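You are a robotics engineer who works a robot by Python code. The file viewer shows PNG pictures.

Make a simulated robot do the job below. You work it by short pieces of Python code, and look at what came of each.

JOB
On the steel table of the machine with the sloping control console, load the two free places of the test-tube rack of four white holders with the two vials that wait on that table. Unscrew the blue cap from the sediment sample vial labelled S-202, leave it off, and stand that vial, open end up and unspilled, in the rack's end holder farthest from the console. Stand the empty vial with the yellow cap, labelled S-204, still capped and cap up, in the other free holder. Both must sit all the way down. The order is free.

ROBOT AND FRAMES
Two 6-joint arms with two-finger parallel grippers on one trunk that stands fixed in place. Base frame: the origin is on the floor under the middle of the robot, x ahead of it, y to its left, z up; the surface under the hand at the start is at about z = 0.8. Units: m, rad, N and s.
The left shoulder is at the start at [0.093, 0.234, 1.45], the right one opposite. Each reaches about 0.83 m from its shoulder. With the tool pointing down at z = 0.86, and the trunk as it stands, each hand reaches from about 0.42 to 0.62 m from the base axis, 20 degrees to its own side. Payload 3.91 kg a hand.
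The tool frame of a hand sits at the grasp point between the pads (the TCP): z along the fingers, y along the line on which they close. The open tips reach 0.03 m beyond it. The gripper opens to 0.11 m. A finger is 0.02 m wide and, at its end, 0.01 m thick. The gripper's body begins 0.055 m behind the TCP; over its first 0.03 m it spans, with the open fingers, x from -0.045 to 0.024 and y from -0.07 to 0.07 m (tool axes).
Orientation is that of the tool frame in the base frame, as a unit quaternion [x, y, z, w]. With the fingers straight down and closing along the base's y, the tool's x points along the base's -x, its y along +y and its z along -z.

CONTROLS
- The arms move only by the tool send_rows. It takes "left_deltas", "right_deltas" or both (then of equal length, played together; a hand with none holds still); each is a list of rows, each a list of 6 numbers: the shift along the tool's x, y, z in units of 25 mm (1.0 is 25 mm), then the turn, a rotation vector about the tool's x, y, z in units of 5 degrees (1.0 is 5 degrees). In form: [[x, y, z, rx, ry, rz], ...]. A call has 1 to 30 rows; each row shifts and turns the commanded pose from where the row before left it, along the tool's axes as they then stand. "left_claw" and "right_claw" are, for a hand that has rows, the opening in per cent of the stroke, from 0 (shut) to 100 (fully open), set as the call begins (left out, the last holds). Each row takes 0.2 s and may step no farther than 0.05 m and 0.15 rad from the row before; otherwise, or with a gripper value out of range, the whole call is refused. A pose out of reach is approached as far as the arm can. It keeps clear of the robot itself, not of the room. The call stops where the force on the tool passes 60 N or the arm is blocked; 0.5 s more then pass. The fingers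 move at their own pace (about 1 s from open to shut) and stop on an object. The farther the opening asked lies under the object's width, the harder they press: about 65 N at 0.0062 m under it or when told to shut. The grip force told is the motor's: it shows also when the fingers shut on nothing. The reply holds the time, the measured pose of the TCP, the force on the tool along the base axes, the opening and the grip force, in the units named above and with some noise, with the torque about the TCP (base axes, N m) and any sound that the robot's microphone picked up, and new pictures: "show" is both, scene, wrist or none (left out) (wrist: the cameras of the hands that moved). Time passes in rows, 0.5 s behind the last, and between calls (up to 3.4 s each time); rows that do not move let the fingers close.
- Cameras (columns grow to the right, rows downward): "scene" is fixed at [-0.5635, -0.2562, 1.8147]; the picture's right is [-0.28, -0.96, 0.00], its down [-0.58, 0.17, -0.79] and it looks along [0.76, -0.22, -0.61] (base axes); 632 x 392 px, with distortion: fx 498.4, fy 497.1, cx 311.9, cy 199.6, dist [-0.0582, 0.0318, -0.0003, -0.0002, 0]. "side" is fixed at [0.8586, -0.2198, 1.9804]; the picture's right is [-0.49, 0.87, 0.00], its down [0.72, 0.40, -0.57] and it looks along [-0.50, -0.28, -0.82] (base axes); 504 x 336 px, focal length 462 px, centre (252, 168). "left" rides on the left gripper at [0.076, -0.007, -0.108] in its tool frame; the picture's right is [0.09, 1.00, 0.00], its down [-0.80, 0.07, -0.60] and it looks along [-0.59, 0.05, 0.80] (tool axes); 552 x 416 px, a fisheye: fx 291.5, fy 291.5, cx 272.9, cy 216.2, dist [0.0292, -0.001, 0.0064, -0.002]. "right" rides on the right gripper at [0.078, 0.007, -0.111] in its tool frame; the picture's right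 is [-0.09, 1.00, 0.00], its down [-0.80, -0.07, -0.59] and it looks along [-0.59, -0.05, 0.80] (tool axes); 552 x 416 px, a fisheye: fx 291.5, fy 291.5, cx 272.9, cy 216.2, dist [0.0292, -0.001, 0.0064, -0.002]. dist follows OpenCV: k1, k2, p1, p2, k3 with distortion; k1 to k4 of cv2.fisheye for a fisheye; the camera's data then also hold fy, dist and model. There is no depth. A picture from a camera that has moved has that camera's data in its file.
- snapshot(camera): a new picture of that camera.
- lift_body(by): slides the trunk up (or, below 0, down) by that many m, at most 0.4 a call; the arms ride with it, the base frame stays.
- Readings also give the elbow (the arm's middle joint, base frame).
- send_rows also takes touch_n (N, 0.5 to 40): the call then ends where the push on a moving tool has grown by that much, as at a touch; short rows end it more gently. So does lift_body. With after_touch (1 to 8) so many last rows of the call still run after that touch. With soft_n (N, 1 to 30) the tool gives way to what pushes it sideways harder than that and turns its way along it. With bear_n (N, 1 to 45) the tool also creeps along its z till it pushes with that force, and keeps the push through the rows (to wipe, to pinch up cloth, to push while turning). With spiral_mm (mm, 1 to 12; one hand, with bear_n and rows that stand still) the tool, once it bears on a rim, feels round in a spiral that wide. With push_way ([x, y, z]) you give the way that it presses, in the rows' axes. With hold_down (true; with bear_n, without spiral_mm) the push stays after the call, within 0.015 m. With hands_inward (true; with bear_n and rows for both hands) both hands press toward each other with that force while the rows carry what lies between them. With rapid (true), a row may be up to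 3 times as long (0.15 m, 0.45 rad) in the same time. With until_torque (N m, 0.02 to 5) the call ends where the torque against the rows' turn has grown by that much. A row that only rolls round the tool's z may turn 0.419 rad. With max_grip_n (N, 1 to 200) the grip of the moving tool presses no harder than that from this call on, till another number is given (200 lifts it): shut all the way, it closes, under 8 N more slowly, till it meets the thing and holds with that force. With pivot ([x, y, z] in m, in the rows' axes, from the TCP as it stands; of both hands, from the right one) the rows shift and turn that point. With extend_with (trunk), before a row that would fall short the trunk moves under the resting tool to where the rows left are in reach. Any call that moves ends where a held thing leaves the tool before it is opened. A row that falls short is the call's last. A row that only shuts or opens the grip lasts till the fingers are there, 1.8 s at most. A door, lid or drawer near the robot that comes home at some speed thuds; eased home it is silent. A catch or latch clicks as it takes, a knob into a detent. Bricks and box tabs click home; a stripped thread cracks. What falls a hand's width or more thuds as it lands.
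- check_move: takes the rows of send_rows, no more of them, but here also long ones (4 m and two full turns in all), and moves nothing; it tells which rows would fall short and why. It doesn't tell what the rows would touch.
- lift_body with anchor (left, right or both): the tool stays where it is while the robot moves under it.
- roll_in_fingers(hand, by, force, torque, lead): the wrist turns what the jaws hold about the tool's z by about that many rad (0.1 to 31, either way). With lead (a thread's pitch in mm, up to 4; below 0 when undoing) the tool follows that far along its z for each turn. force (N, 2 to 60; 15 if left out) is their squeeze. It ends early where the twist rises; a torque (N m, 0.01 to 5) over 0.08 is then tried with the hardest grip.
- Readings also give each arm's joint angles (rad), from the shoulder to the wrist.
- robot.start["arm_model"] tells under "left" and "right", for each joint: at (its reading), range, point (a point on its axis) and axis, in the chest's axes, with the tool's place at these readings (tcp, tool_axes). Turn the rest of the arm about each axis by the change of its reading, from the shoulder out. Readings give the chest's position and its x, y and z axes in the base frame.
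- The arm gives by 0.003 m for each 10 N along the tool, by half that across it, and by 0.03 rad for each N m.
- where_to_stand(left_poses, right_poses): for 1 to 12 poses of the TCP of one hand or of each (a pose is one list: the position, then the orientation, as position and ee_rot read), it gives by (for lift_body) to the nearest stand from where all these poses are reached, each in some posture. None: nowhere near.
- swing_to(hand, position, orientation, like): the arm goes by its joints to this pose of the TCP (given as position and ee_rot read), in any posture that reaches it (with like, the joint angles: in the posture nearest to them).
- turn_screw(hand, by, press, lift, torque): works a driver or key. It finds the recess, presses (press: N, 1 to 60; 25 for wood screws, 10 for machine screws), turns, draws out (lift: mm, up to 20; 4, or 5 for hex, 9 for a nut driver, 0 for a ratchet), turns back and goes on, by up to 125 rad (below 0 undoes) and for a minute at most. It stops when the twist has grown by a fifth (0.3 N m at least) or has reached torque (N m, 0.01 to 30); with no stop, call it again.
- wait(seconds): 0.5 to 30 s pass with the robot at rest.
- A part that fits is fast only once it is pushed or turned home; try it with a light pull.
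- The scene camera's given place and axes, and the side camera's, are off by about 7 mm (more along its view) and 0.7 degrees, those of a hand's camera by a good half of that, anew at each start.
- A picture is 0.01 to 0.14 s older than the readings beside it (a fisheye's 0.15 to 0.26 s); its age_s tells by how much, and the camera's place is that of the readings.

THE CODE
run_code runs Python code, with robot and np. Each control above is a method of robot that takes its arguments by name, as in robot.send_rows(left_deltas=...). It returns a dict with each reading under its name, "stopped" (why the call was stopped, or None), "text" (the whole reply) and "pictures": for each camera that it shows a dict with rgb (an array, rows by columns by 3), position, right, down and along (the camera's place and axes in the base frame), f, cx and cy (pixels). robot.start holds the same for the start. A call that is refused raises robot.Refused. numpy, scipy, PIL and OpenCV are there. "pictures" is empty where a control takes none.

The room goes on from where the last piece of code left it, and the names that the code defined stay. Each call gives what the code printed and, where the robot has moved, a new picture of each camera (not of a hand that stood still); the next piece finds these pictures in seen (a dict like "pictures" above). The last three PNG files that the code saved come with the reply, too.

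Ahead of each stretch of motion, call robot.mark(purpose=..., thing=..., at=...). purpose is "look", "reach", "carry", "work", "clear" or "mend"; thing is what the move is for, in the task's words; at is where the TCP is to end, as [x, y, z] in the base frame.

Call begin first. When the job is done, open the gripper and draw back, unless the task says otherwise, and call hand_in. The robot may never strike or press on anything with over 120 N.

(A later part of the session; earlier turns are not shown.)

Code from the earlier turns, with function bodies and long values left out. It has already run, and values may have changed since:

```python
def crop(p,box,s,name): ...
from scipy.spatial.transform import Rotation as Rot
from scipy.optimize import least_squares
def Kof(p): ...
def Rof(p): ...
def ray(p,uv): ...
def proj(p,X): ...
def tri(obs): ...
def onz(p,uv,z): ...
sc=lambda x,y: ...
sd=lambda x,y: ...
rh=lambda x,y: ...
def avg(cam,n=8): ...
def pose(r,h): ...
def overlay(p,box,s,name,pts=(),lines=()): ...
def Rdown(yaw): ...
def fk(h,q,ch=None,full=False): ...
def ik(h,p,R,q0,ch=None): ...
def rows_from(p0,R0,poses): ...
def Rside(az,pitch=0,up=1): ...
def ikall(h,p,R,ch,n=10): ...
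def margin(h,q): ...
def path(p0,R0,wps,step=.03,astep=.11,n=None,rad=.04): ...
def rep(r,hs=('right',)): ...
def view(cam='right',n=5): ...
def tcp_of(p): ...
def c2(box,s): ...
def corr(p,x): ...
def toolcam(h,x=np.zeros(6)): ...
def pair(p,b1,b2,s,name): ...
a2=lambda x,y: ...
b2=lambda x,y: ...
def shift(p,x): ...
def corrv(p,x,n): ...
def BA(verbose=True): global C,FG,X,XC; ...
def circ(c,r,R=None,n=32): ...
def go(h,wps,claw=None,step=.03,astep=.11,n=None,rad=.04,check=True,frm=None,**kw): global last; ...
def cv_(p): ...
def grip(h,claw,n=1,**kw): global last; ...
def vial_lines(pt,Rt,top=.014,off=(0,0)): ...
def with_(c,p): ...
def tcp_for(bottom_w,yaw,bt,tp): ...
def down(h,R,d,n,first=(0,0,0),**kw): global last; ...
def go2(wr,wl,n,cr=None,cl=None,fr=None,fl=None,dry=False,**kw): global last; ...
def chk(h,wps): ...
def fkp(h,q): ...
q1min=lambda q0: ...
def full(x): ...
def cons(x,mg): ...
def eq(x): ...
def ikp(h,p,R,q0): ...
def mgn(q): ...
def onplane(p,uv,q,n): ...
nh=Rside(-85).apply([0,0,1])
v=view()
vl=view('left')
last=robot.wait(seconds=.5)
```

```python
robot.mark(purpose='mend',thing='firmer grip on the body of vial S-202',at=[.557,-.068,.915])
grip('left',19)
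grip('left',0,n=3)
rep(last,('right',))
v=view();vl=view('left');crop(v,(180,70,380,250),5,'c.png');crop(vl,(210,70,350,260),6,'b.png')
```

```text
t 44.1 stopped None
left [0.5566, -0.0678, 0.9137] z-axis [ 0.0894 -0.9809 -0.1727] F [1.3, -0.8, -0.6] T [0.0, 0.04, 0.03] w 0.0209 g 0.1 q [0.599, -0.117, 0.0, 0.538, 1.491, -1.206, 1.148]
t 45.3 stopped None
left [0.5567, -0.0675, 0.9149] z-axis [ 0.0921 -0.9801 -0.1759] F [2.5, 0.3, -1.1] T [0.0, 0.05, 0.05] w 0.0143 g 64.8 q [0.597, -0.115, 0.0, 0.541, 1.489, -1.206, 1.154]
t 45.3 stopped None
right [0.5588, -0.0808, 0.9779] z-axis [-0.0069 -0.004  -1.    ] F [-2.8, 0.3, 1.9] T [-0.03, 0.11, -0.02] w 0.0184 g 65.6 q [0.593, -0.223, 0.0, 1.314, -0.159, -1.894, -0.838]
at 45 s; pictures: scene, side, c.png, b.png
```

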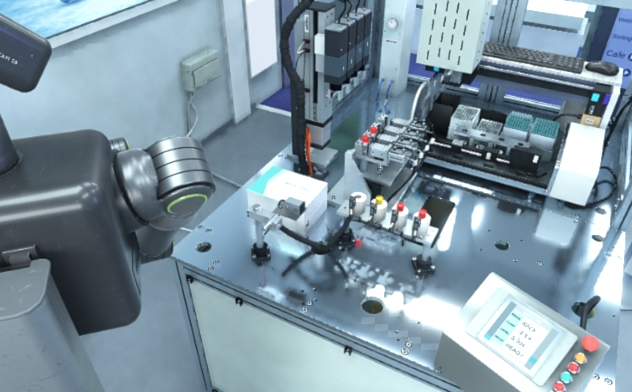

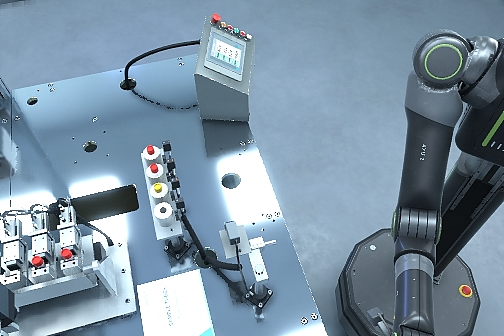

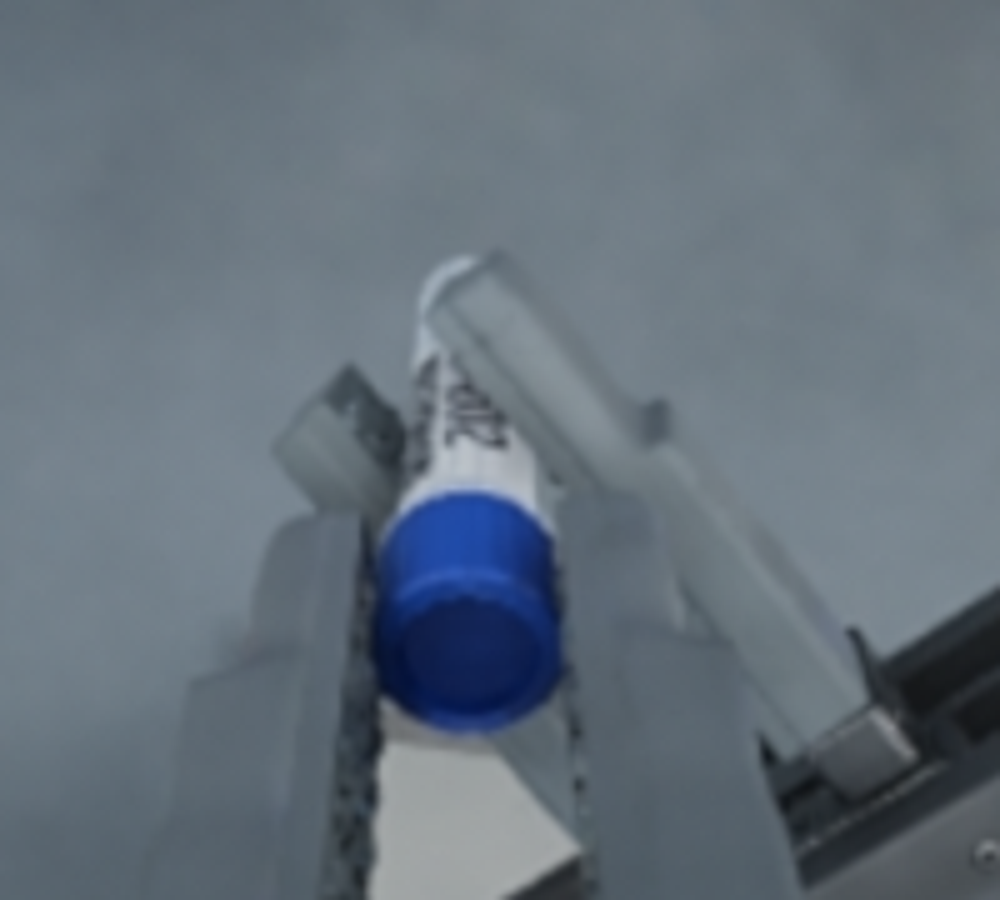

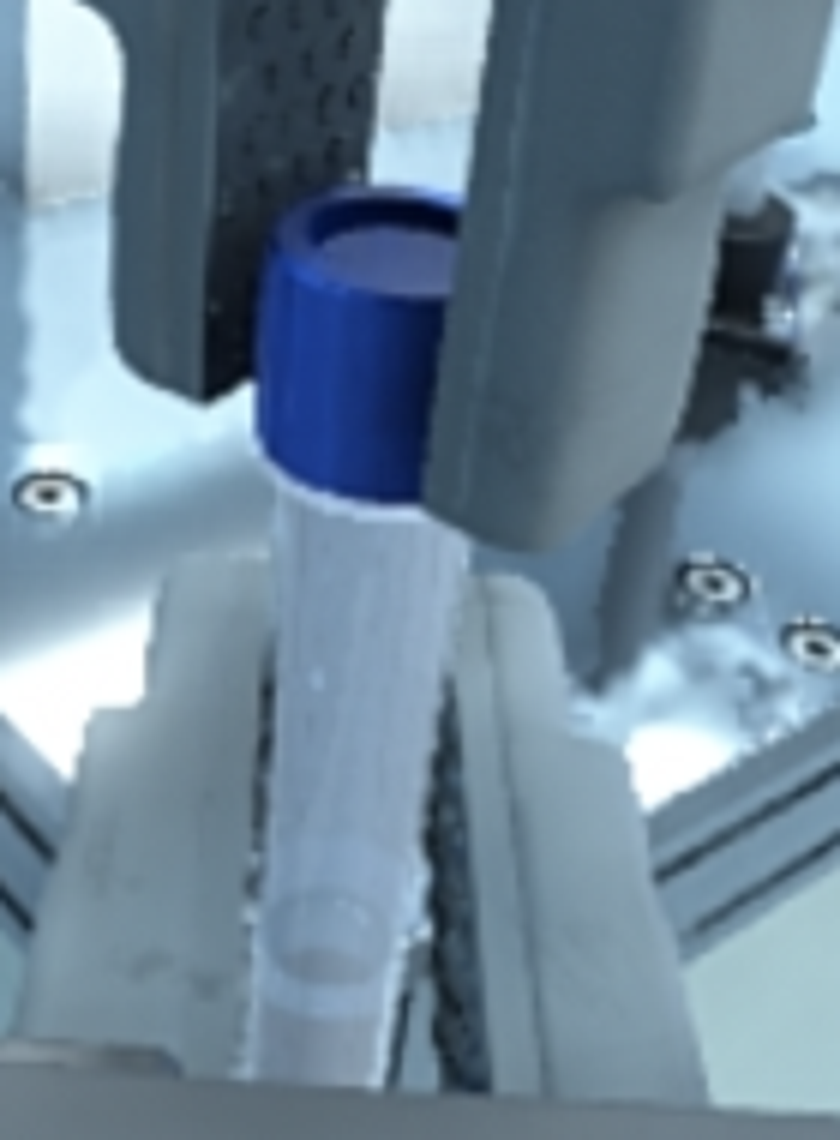

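```python
robot.mark(purpose='work',thing='unscrew the blue cap of vial S-202',at=[.559,-.079,.979])
rows=[[0,0,0,0,0,-a] for a in (1,2,2,2)]
last=robot.send_rows(right_deltas=rows);print(last['text'])
v=view();vl=view('left');crop(v,(180,70,380,250),5,'c.png');crop(vl,(210,70,350,260),6,'b.png')
```

```text
time: 46.5
left_position: [0.5568, -0.0676, 0.9148]
left_ee_rot: [0.568, -0.512, 0.474, 0.436]
left_ft_force: [4.4, 1.4, -0.3]
left_torque: [-0.11, 0.15, 0.04]
left_width: 0.0142
left_grip_force: 64.5
left_joint angles: [0.597, -0.115, 0.0, 0.538, 1.494, -1.204, 1.154]
left_elbow: [0.2868, 0.178, 1.0931]
right_position: [0.5589, -0.0809, 0.9781]
right_ee_rot: [0.739, -0.674, -0.003, 0.005]
right_ft_force: [-3.9, -2.2, 1.5]
right_torque: [0.07, 0.12, -0.07]
right_width: 0.0184
right_grip_force: 65.2
right_joint angles: [0.595, -0.22, 0.0, 1.312, -0.154, -1.895, -1.452]
right_elbow: [0.2822, -0.1412, 1.0998]
right joints allow a turn about the tool's z of: [4.363, -1.571]
trunk travel left (down, up): [-0.87, 0.07]
chest position: [0.0055, -0.0006, 1.3744]
chest axes: [[1.0, 0.0, -0.0045], [0.0, 1.0, -0.0001], [0.0045, 0.0001, 1.0]]
at 46 s; pictures: scene, right, side, c.png, b.png
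```

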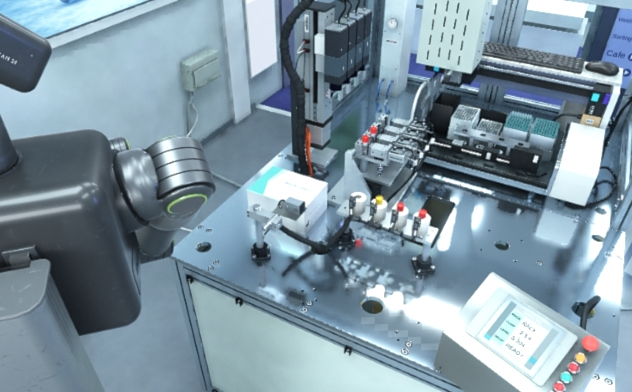

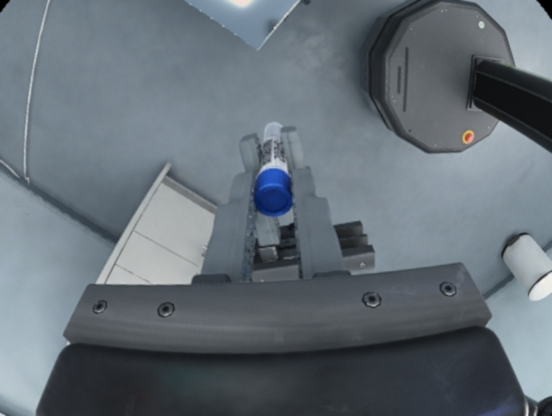

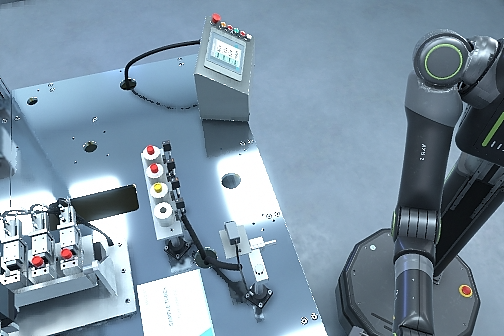

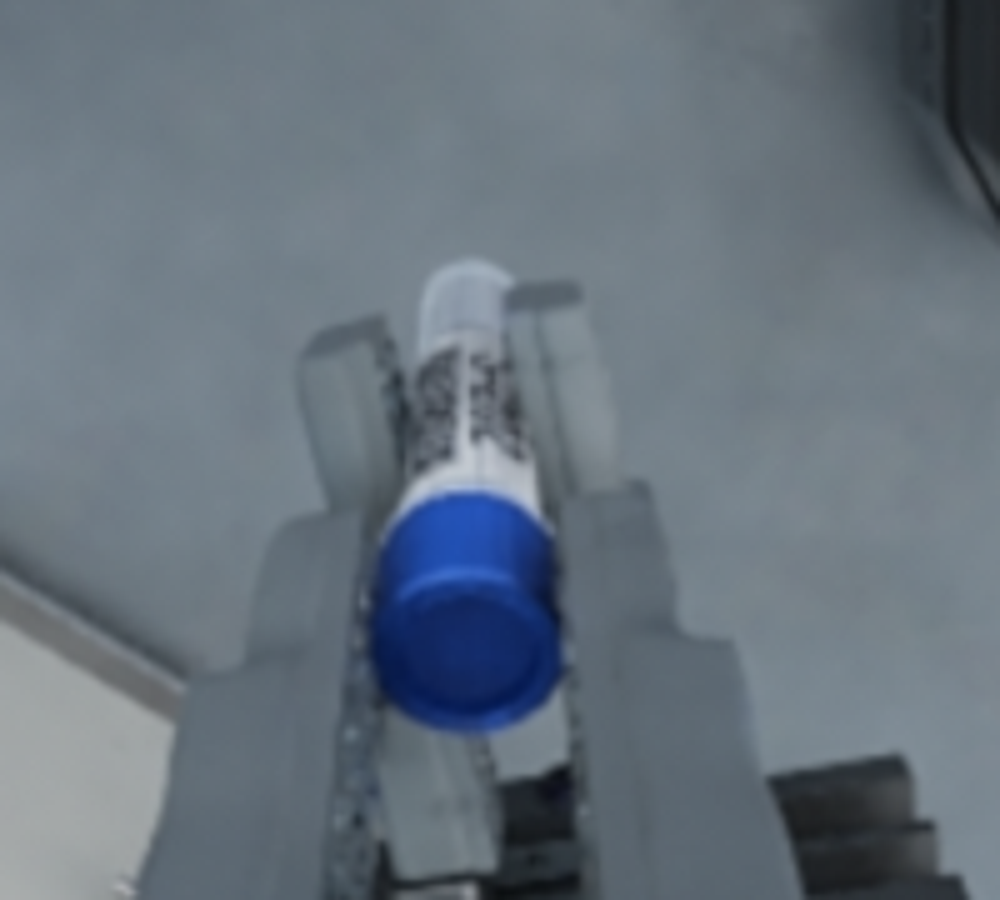

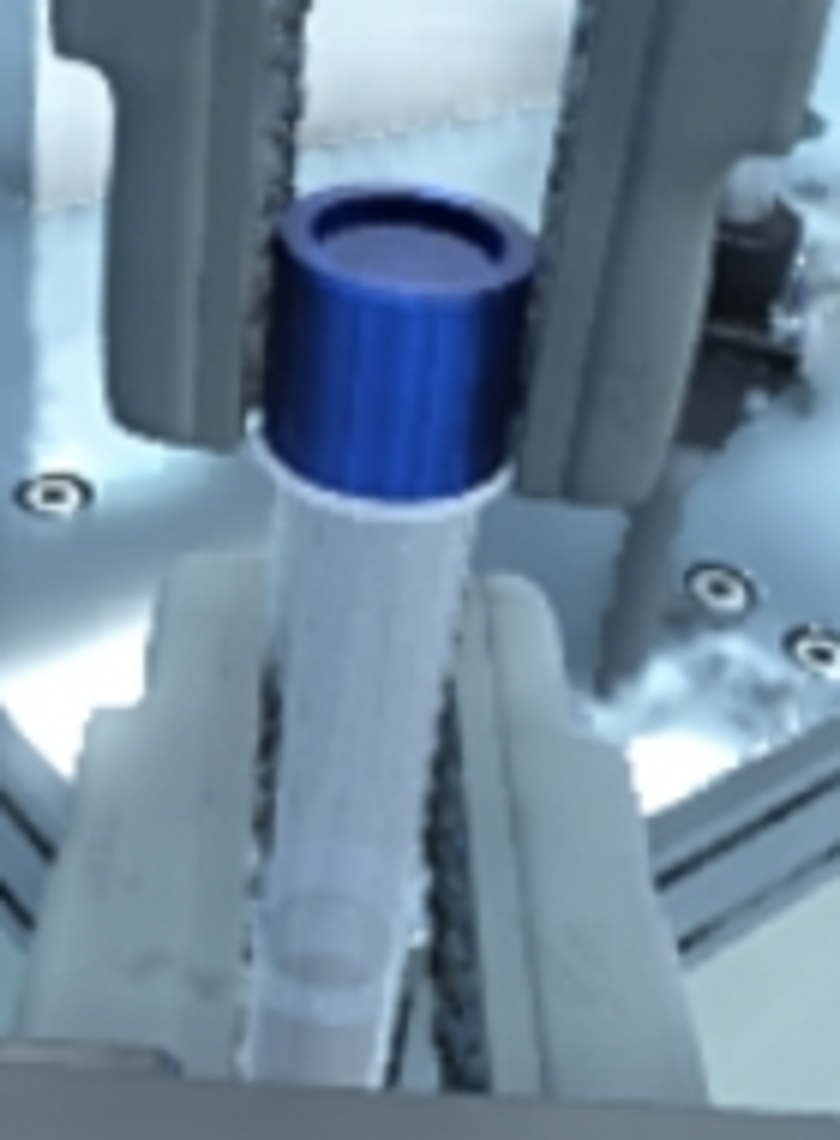

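```python
robot.mark(purpose='work',thing='unscrew the blue cap of vial S-202',at=[.559,-.08,.985])
last=robot.roll_in_fingers(hand='right',by=-12,force=25,lead=-2.5);print(last['text'])
v=view();vl=view('left');crop(v,(180,70,380,250),5,'c.png');crop(vl,(210,50,350,260),6,'b.png')
```

```text
time: 66.2
left_position: [0.5562, -0.0688, 0.9167]
left_ee_rot: [0.566, -0.514, 0.474, 0.437]
left_ft_force: [0.6, 0.5, 0.0]
left_torque: [-0.01, -0.02, -0.01]
left_width: 0.0142
left_grip_force: 64.8
left_joint angles: [0.599, -0.115, 0.0, 0.536, 1.496, -1.21, 1.148]
left_elbow: [0.2924, 0.1809, 1.0945]
right_position: [0.5599, -0.0808, 0.9867]
right_ee_rot: [0.992, -0.124, -0.009, 0.003]
right_ft_force: [-0.3, -0.1, 0.3]
right_torque: [0.02, 0.01, -0.01]
right_width: 0.0188
right_grip_force: 24.4
right_joint angles: [0.606, -0.22, 0.0, 1.326, -0.152, -1.927, -2.681]
right_elbow: [0.2827, -0.1445, 1.1028]
trunk travel left (down, up): [-0.87, 0.07]
chest position: [0.0054, -0.0006, 1.3744]
chest axes: [[1.0, 0.0, -0.0045], [0.0, 1.0, -0.0001], [0.0045, 0.0001, 1.0]]
fingers rolled: -7.505
strokes: 3
stopped: it has come off its thread and is still held
at 66 s; pictures: scene, right, side, c.png, b.png
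```

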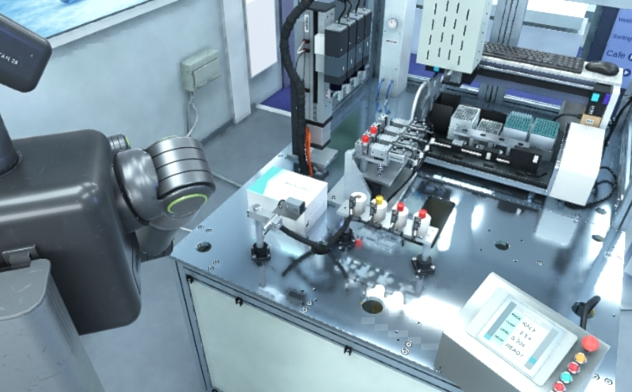

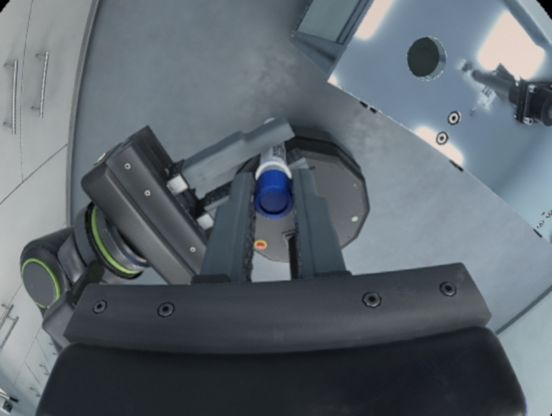

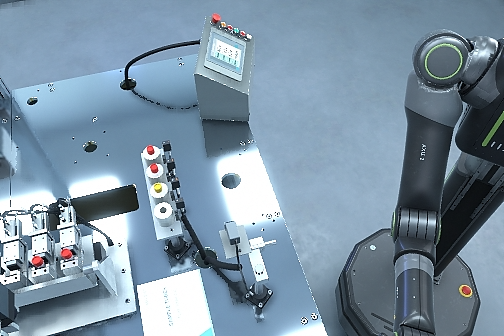

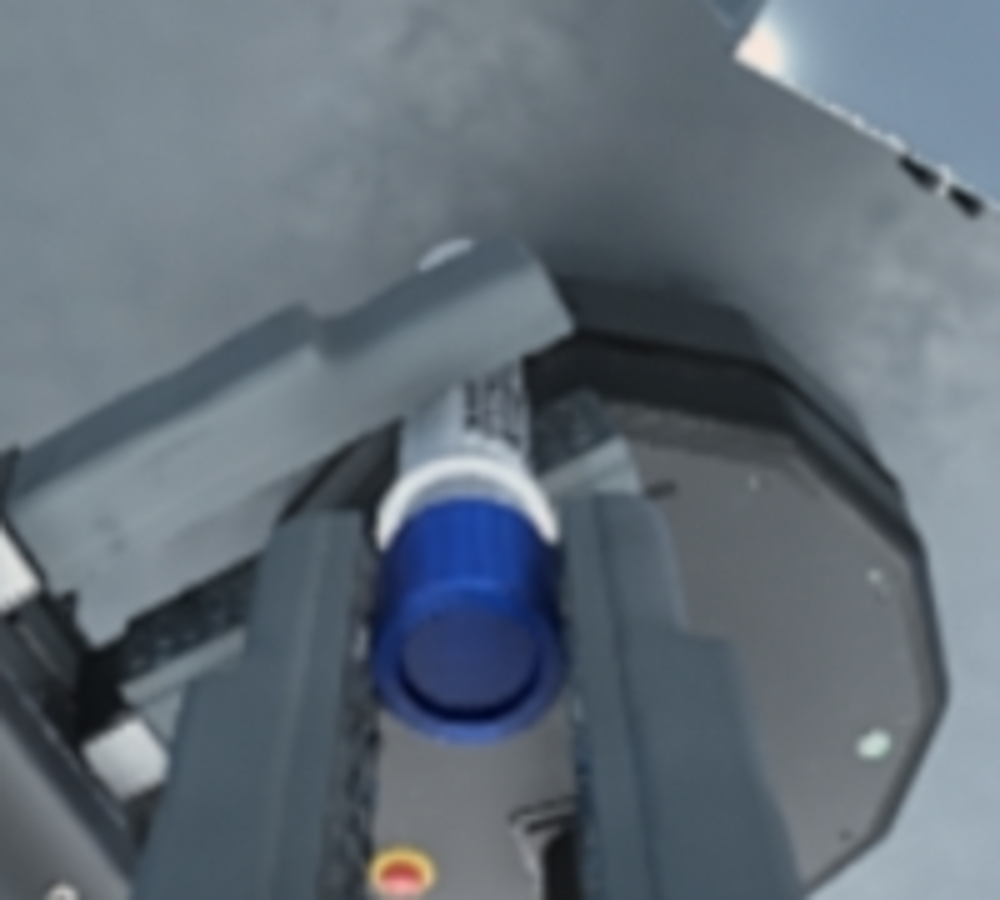

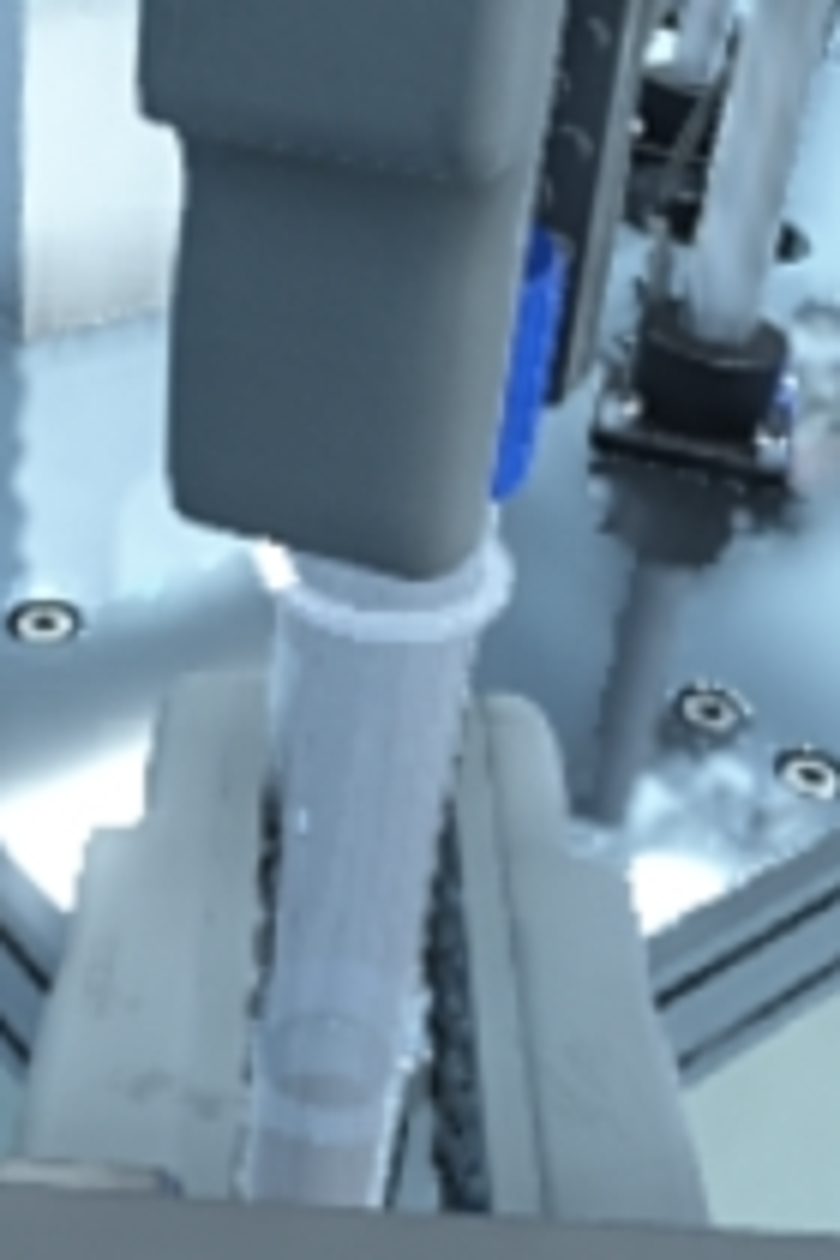

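```python
pt,Rt=cv_(v)['tcp'];pr_,Rr_=pose(last,'right');pt=(pt+pr_)/2;print(pt,Rt.apply([0,0,1]),Rr_.apply([0,0,1]))
CP=np.array([.585,-.318,.845])
robot.mark(purpose='carry',thing='blue cap',at=[.585,-.318,.831])
down('right',Rt,-.017,4,touch_n=6)
vl=view('left');crop(vl,(210,30,350,240),5,'b.png')
if not last['stopped'] and abs(last['right_ft_force'][2])<2:
    go('right',[([.563,-.135,.992],Rdown(158)),([.58,-.29,.92],Rdown(100)),(CP,Rdown(90))],step=.03,astep=.125,rad=.025,frm=(pt+[0,0,.017],Rt))
    v=view();vl=view('left');crop(vl,(220,60,340,260),7,'a.png')
```

```text
[ 0.5592 -0.0803  0.9871] [-0.0179 -0.0057 -0.9998] [-0.0186 -0.0037 -0.9998]
t 67.4 stopped None
right [0.5584, -0.0796, 1.0034] z-axis [-0.0186 -0.0037 -0.9998] F [0.3, -0.2, 0.2] T [-0.01, 0.0, -0.04] w 0.0187 g 64.8 q [0.623, -0.22, 0.0, 1.358, -0.15, -1.974, -2.679]
t 71.1 stopped None
right [0.5845, -0.3196, 0.8442] z-axis [ 0.      0.0057 -1.    ] F [0.0, -0.5, -0.4] T [0.01, 0.01, 0.03] w 0.0187 g 64.8 q [0.574, 0.248, 0.0, 0.829, 0.255, -1.403, -1.607]
at 71 s; pictures: scene, right, side, b.png, a.png
```

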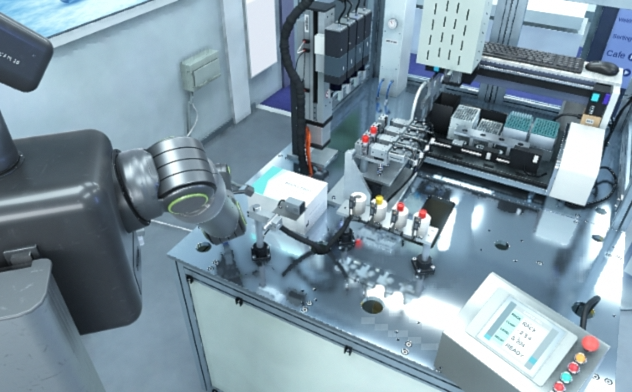

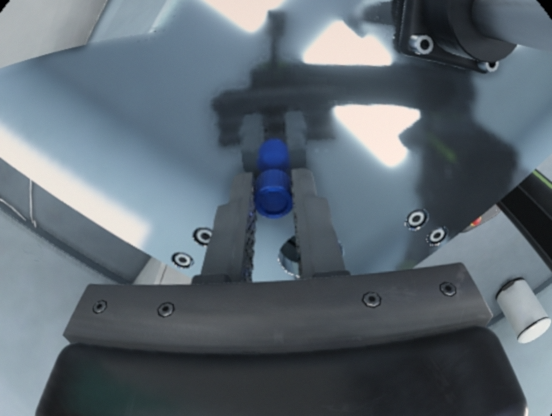

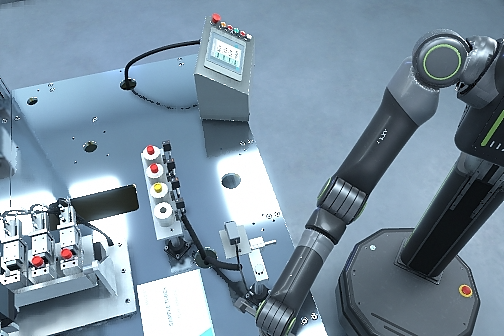

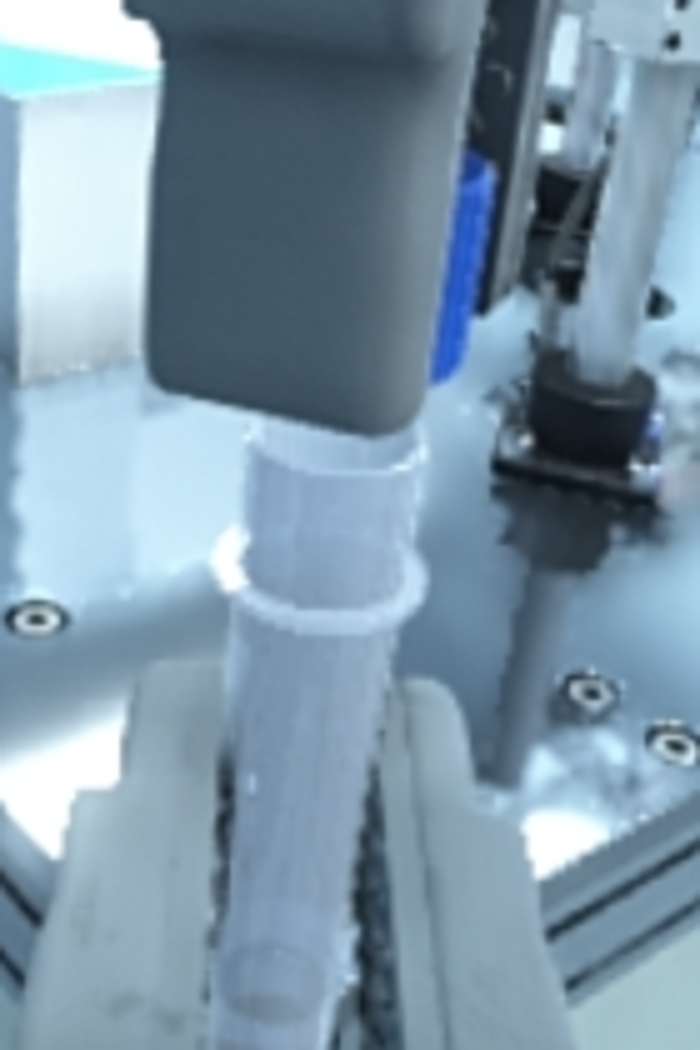

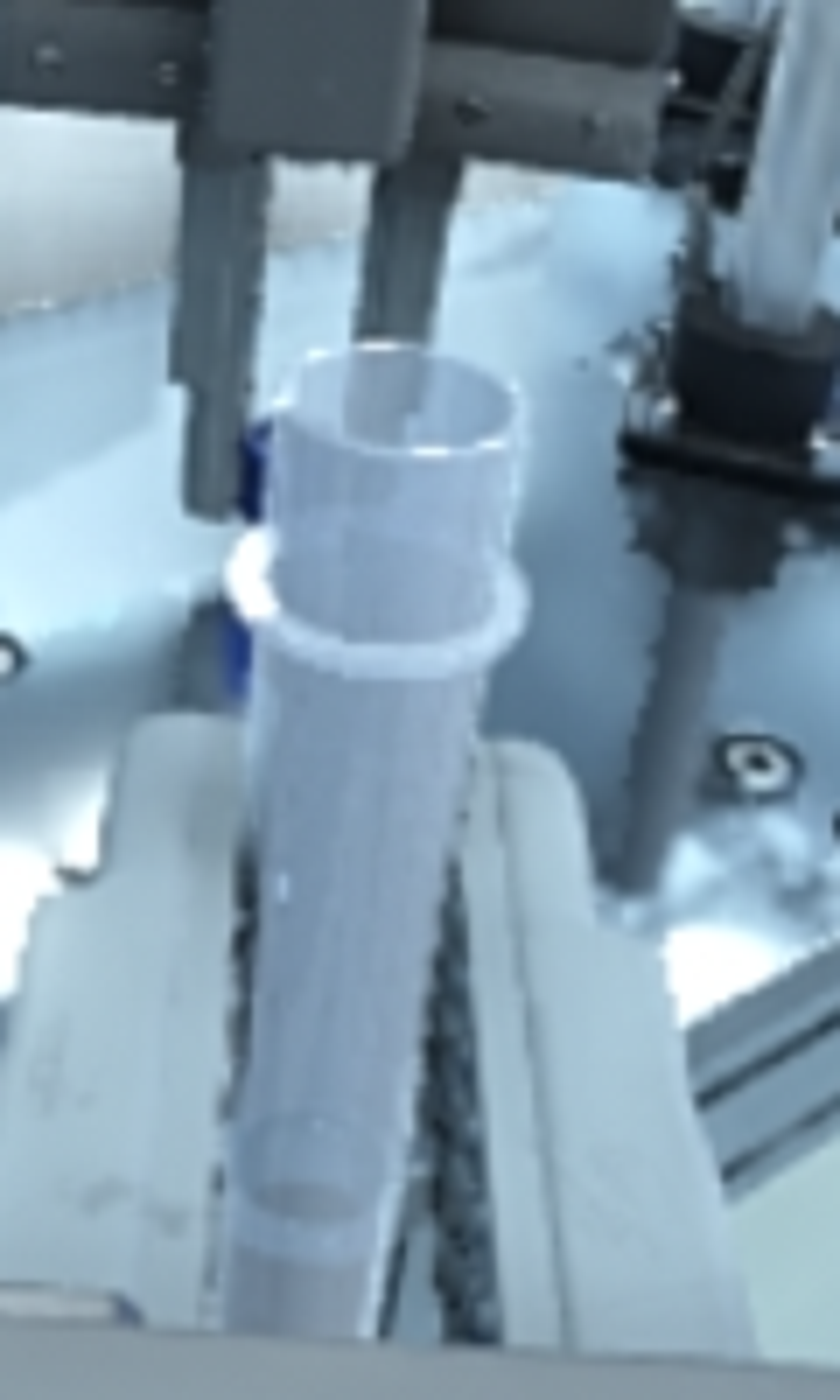

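```python
robot.mark(purpose='carry',thing='blue cap',at=[.585,-.319,.831])
down('right',Rdown(90),.018,9,touch_n=2.5)
if last['stopped']:
    robot.mark(purpose='clear',thing='blue cap',at=[.585,-.319,.831])
    grip('right',34)
def fitc(c,uvs,r,x0,R=None,fix=None):
    uvs=np.array(uvs)
    def f(x):
        uv=proj(c,circ(x[:3],r,R,720));return np.r_[np.linalg.norm(uv[None]-uvs[:,None],axis=2).min(1),[] if fix is None else fix(x)]
    s=least_squares(f,x0,x_scale=.001,diff_step=1e-4);return s.x,np.abs(s.fun).max()
cL=cv_(vl);fa=c2((220,60),7);pl,Rl=cL['tcp']
rim=onplane(cL,fa(403,399),[.559,-.080,.96],nh);col=onplane(cL,fa(377,592),[.559,-.080,.96],nh);print(rim,col,pl)
overlay(cL,(240,95,320,175),12,'a.png',lines=[circ(rim,.008),circ(col,.01)])
```

```text
t 73.4 stopped stopped in row 9 (right hand): the force on the tool changed by as much as was asked; the commanded pose now lies on the row's line, as far along as the tool got
right [0.5862, -0.3188, 0.8314] z-axis [ 0.0028  0.0057 -1.    ] F [-0.4, 0.1, -0.6] T [0.02, 0.01, -0.01] w 0.0187 g 65.0 q [0.593, 0.241, 0.0, 0.752, 0.253, -1.346, -1.62]
t 75.0 stopped None
right [0.5841, -0.3172, 0.8316] z-axis [ 0.0014  0.0071 -1.    ] F [-0.1, -0.8, -0.4] T [0.01, -0.01, -0.02] w 0.0375 g 0.0 q [0.592, 0.239, 0.0, 0.761, 0.251, -1.353, -1.616]
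[ 0.5578 -0.0801  0.9619] [ 0.558  -0.0801  0.9479] [ 0.5567 -0.07    0.917 ]
at 75 s; pictures: scene, right, side, a.png
```

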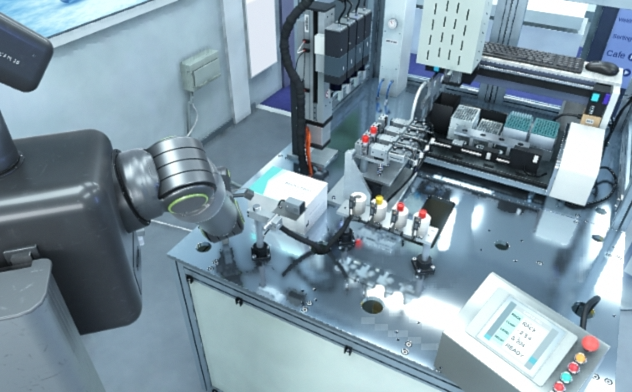

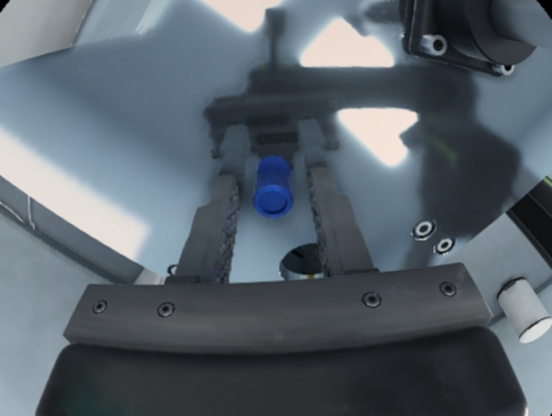

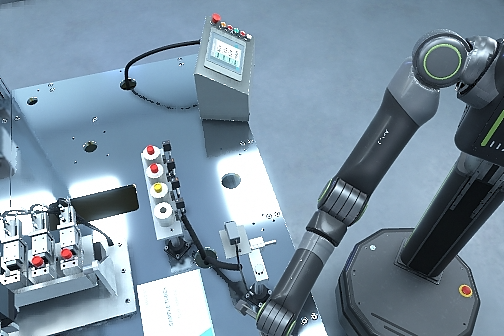

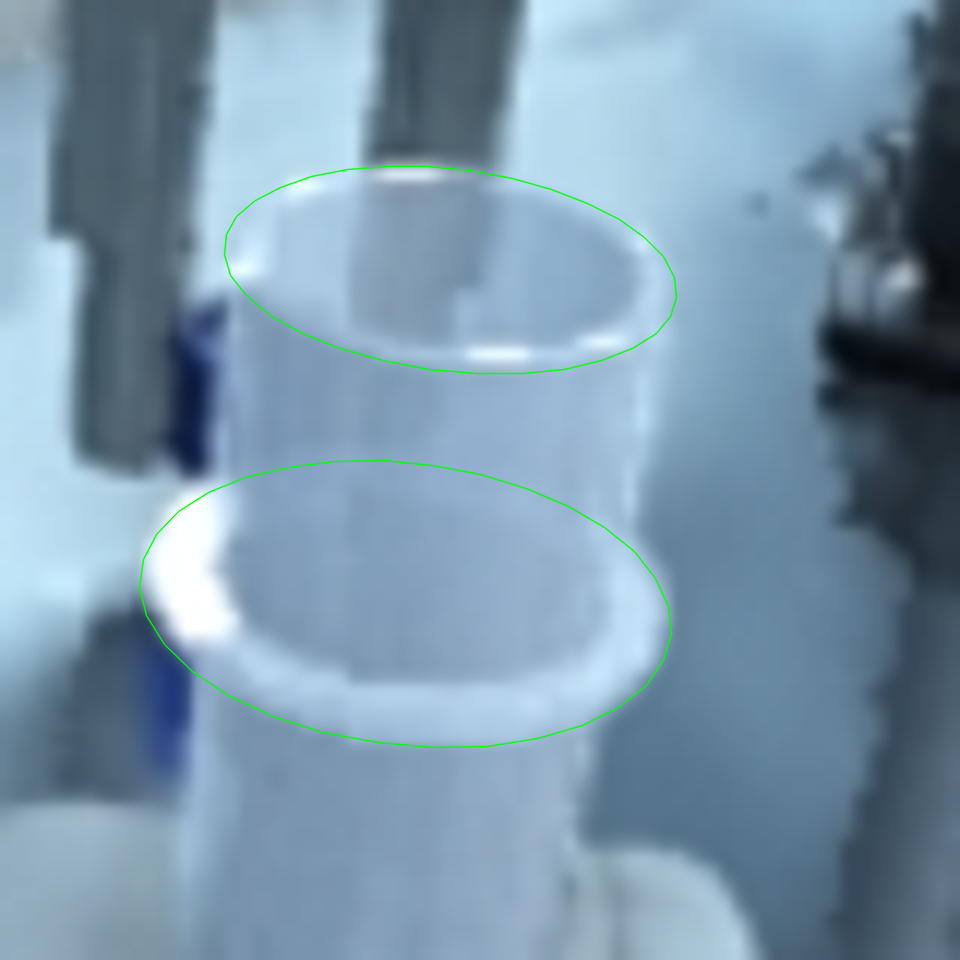

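```python
robot.mark(purpose='reach',thing='neck of the open vial S-202',at=[.5585,-.080,1.0])
go('right',[([.585,-.315,.89],Rdown(90)),([.572,-.19,.992],Rdown(30)),([.562,-.135,1.004],Rdown(10)),([.5585,-.080,1.004],Rdown(5))],step=.03,astep=.125,rad=.025,frm=(np.array([.585,-.318,.8315]),pose(last,'right')[1]))
v=view();vl=view('left');c=cv_(v);pt,Rt=c['tcp'];print(pt)
overlay(c,(210,90,350,230),8,'c.png',lines=[pt+Rt.apply([[0,0,.03],[0,0,.14]])]);crop(vl,(210,30,350,260),5,'b.png')
```

```text
t 80.0 stopped None
right [0.5585, -0.0785, 1.0022] z-axis [ 0.0045 -0.0118 -0.9999] F [-0.4, -0.8, 0.3] T [-0.01, 0.0, -0.04] w 0.0375 g 0.1 q [0.609, -0.232, 0.0, 1.374, -0.176, -1.96, 0.12]
[ 0.5585 -0.078   1.003 ]
at 80 s; pictures: scene, right, side, c.png, b.png
```

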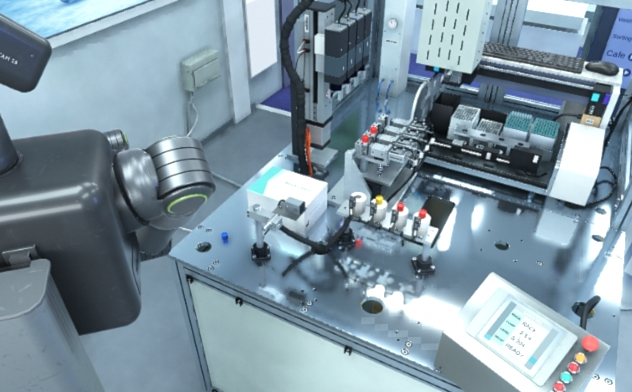

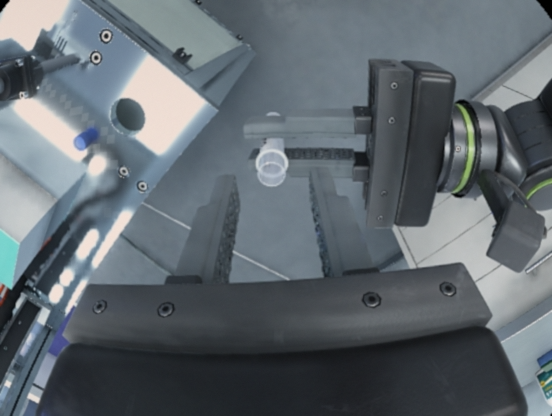

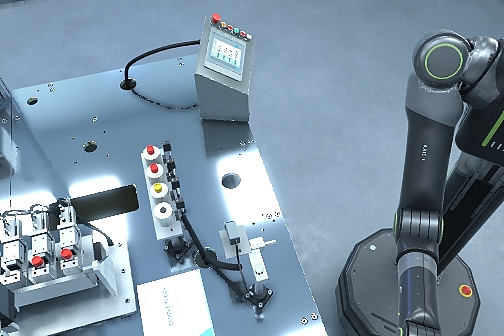

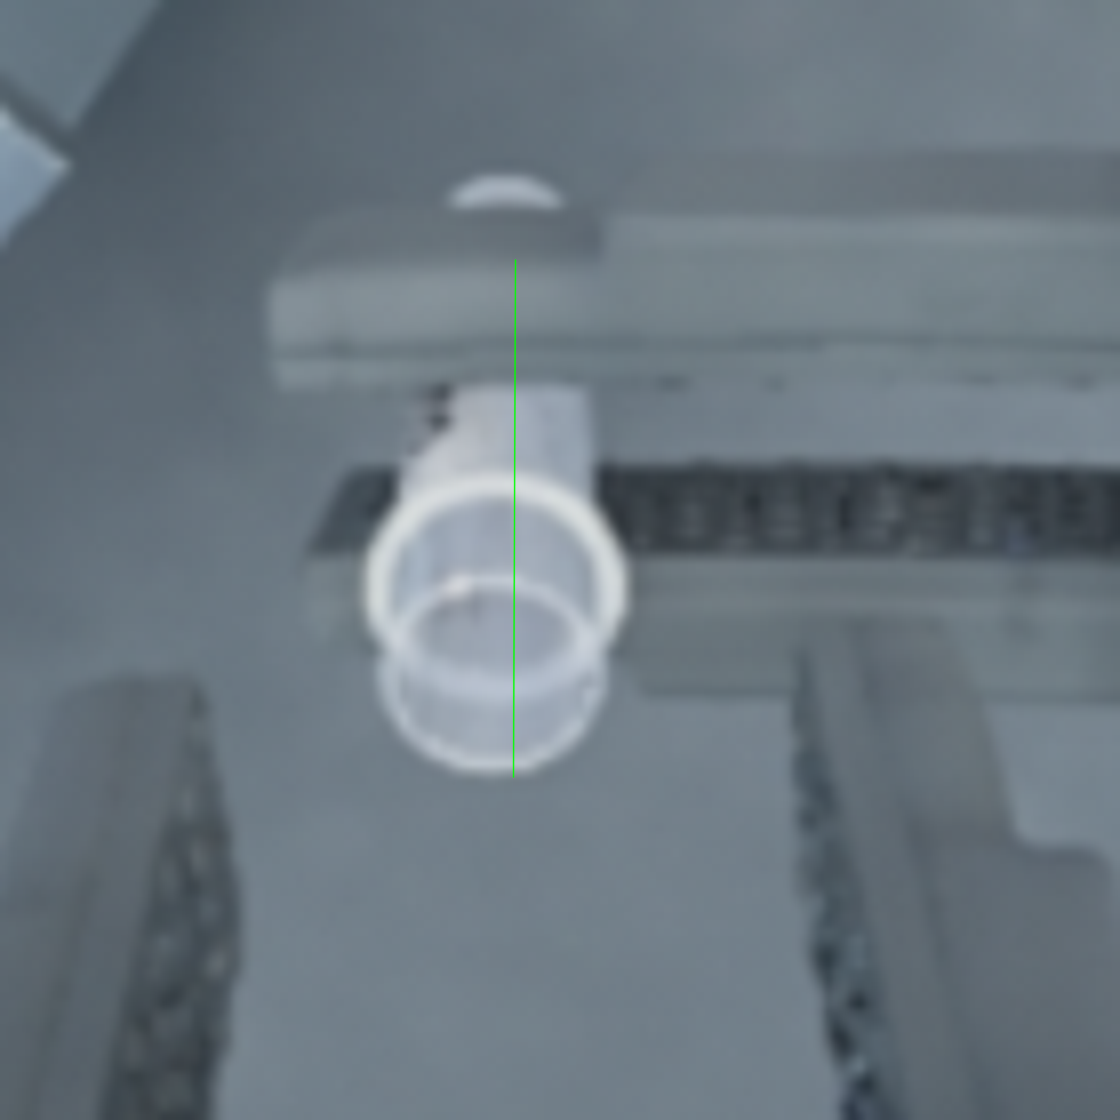

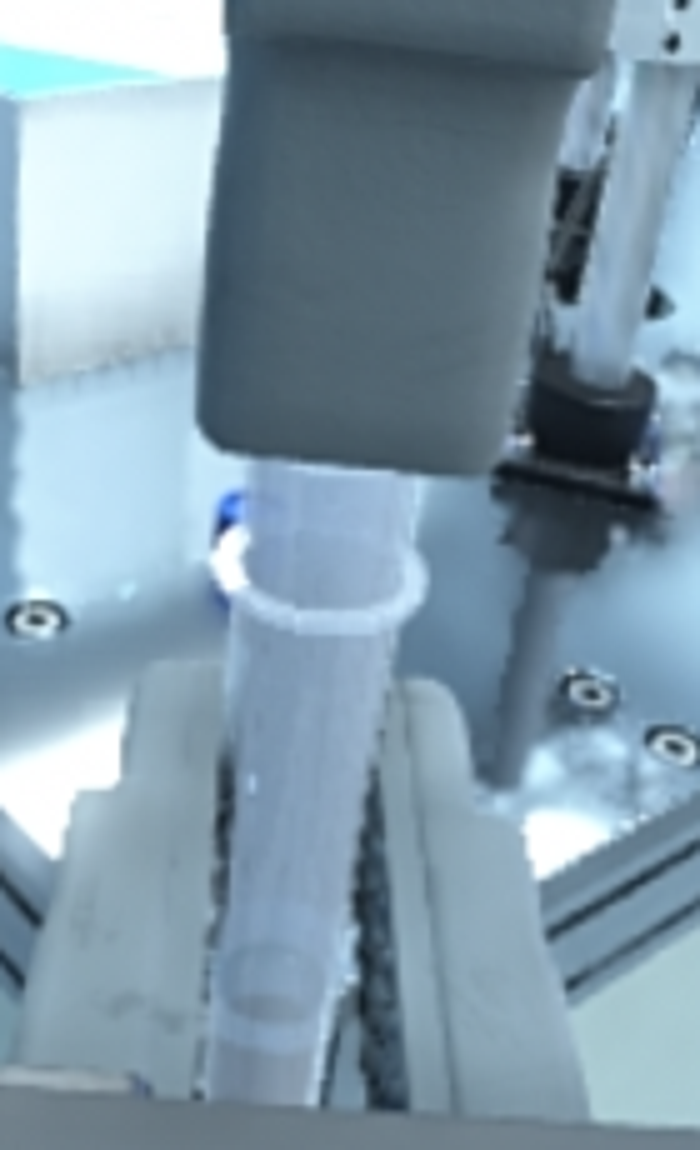

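```python
T=toolcam('right',XC['right']);fb=c2((210,90),8)
for zr in (.040,.042,.044):
    print(zr,onz(T,fb(492,672),zr),onz(T,fb(496,585),zr+.014),onz(T,fb(506,174),zr+.0985)-[.0075,0,0])
print(tri([(c,fb(492,672)),(cv_(vl),fa(403,399))]),tri([(c,fb(496,585)),(cv_(vl),fa(377,592))]))
cL=cv_(vl);fc=c2((210,30),5)
for uv in ((335,435),(321,577),(266,1090)): 
    w=onplane(cL,fc(*uv),[.559,-.080,.96],nh);print(w,Rt.inv().apply(w-pt))
for uv in ((343,455),(402,60)):
    w=onplane(cL,fc(*uv),pt+Rt.apply([0,.029,0]),nh);print('finger',Rt.inv().apply(w-pt))
```

```text
0.04 [ 0.0027 -0.0012  0.04  ] [ 0.0026 -0.0011  0.054 ] [ 0.0026 -0.0001  0.1385]
0.042 [ 0.0016 -0.0014  0.042 ] [ 0.0016 -0.0012  0.056 ] [ 0.0021 -0.0002  0.1405]
0.044 [ 0.0006 -0.0015  0.044 ] [ 0.0006 -0.0013  0.058 ] [ 0.0015 -0.0002  0.1425]
(array([ 0.5575, -0.0801,  0.9619]), [[-0.3, 1.4], [1.4, 1.1]]) (array([ 0.5576, -0.0801,  0.9477]), [[-0.3, 1.3], [1.4, 1.1]])
[ 0.5584 -0.0801  0.9623] [ 0.0003 -0.0016  0.0408]
[ 0.5581 -0.0801  0.9477] [ 0.0006 -0.0015  0.0553]
[ 0.5573 -0.0801  0.8716] [ 0.0015 -0.0007  0.1314]
finger [-0.0005  0.0293  0.0264]
finger [-0.0001  0.029   0.0011]
at 80 s; pictures: none, as the robot has not moved
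```

```python
rim_t=np.array([.0012,-.0014,.042]);ax=np.array([.007,.012,1.]);ax/=np.linalg.norm(ax)
dR=Rot.from_rotvec(np.cross([0,0,1.],ax));tgp=pt+Rt.apply(rim_t-ax*.0192);print(tgp)
robot.mark(purpose='reach',thing='neck of the open vial S-202',at=tgp.tolist())
go('right',[(tgp,Rt*dR)],n=4,frm=(pt,Rt))
v=view();vl=view('left');c=cv_(v);pt,Rt=c['tcp'];print(pt)
def neck_lines(pt,Rt,top=.0192,off=(0,0)): return [circ(pt+Rt.apply([off[0],off[1],z]),r,Rt) for z,r in ((top,.008),(top+.014,.01),(top+.0985,.0075))]
overlay(c,(210,90,350,230),8,'c.png',lines=neck_lines(pt,Rt));crop(vl,(210,30,350,260),5,'b.png')
```

```text
[ 0.5576 -0.08    0.9802]
t 81.8 stopped None
right [0.5573, -0.0806, 0.9797] z-axis [-0.004  -0.0002 -1.    ] F [-1.2, 0.3, -0.6] T [0.01, 0.01, 0.0] w 0.0375 g 0.1 q [0.585, -0.223, 0.0, 1.332, -0.159, -1.901, 0.122]
[ 0.5555 -0.0795  0.9813]
at 82 s; pictures: scene, right, side, c.png, b.png
```

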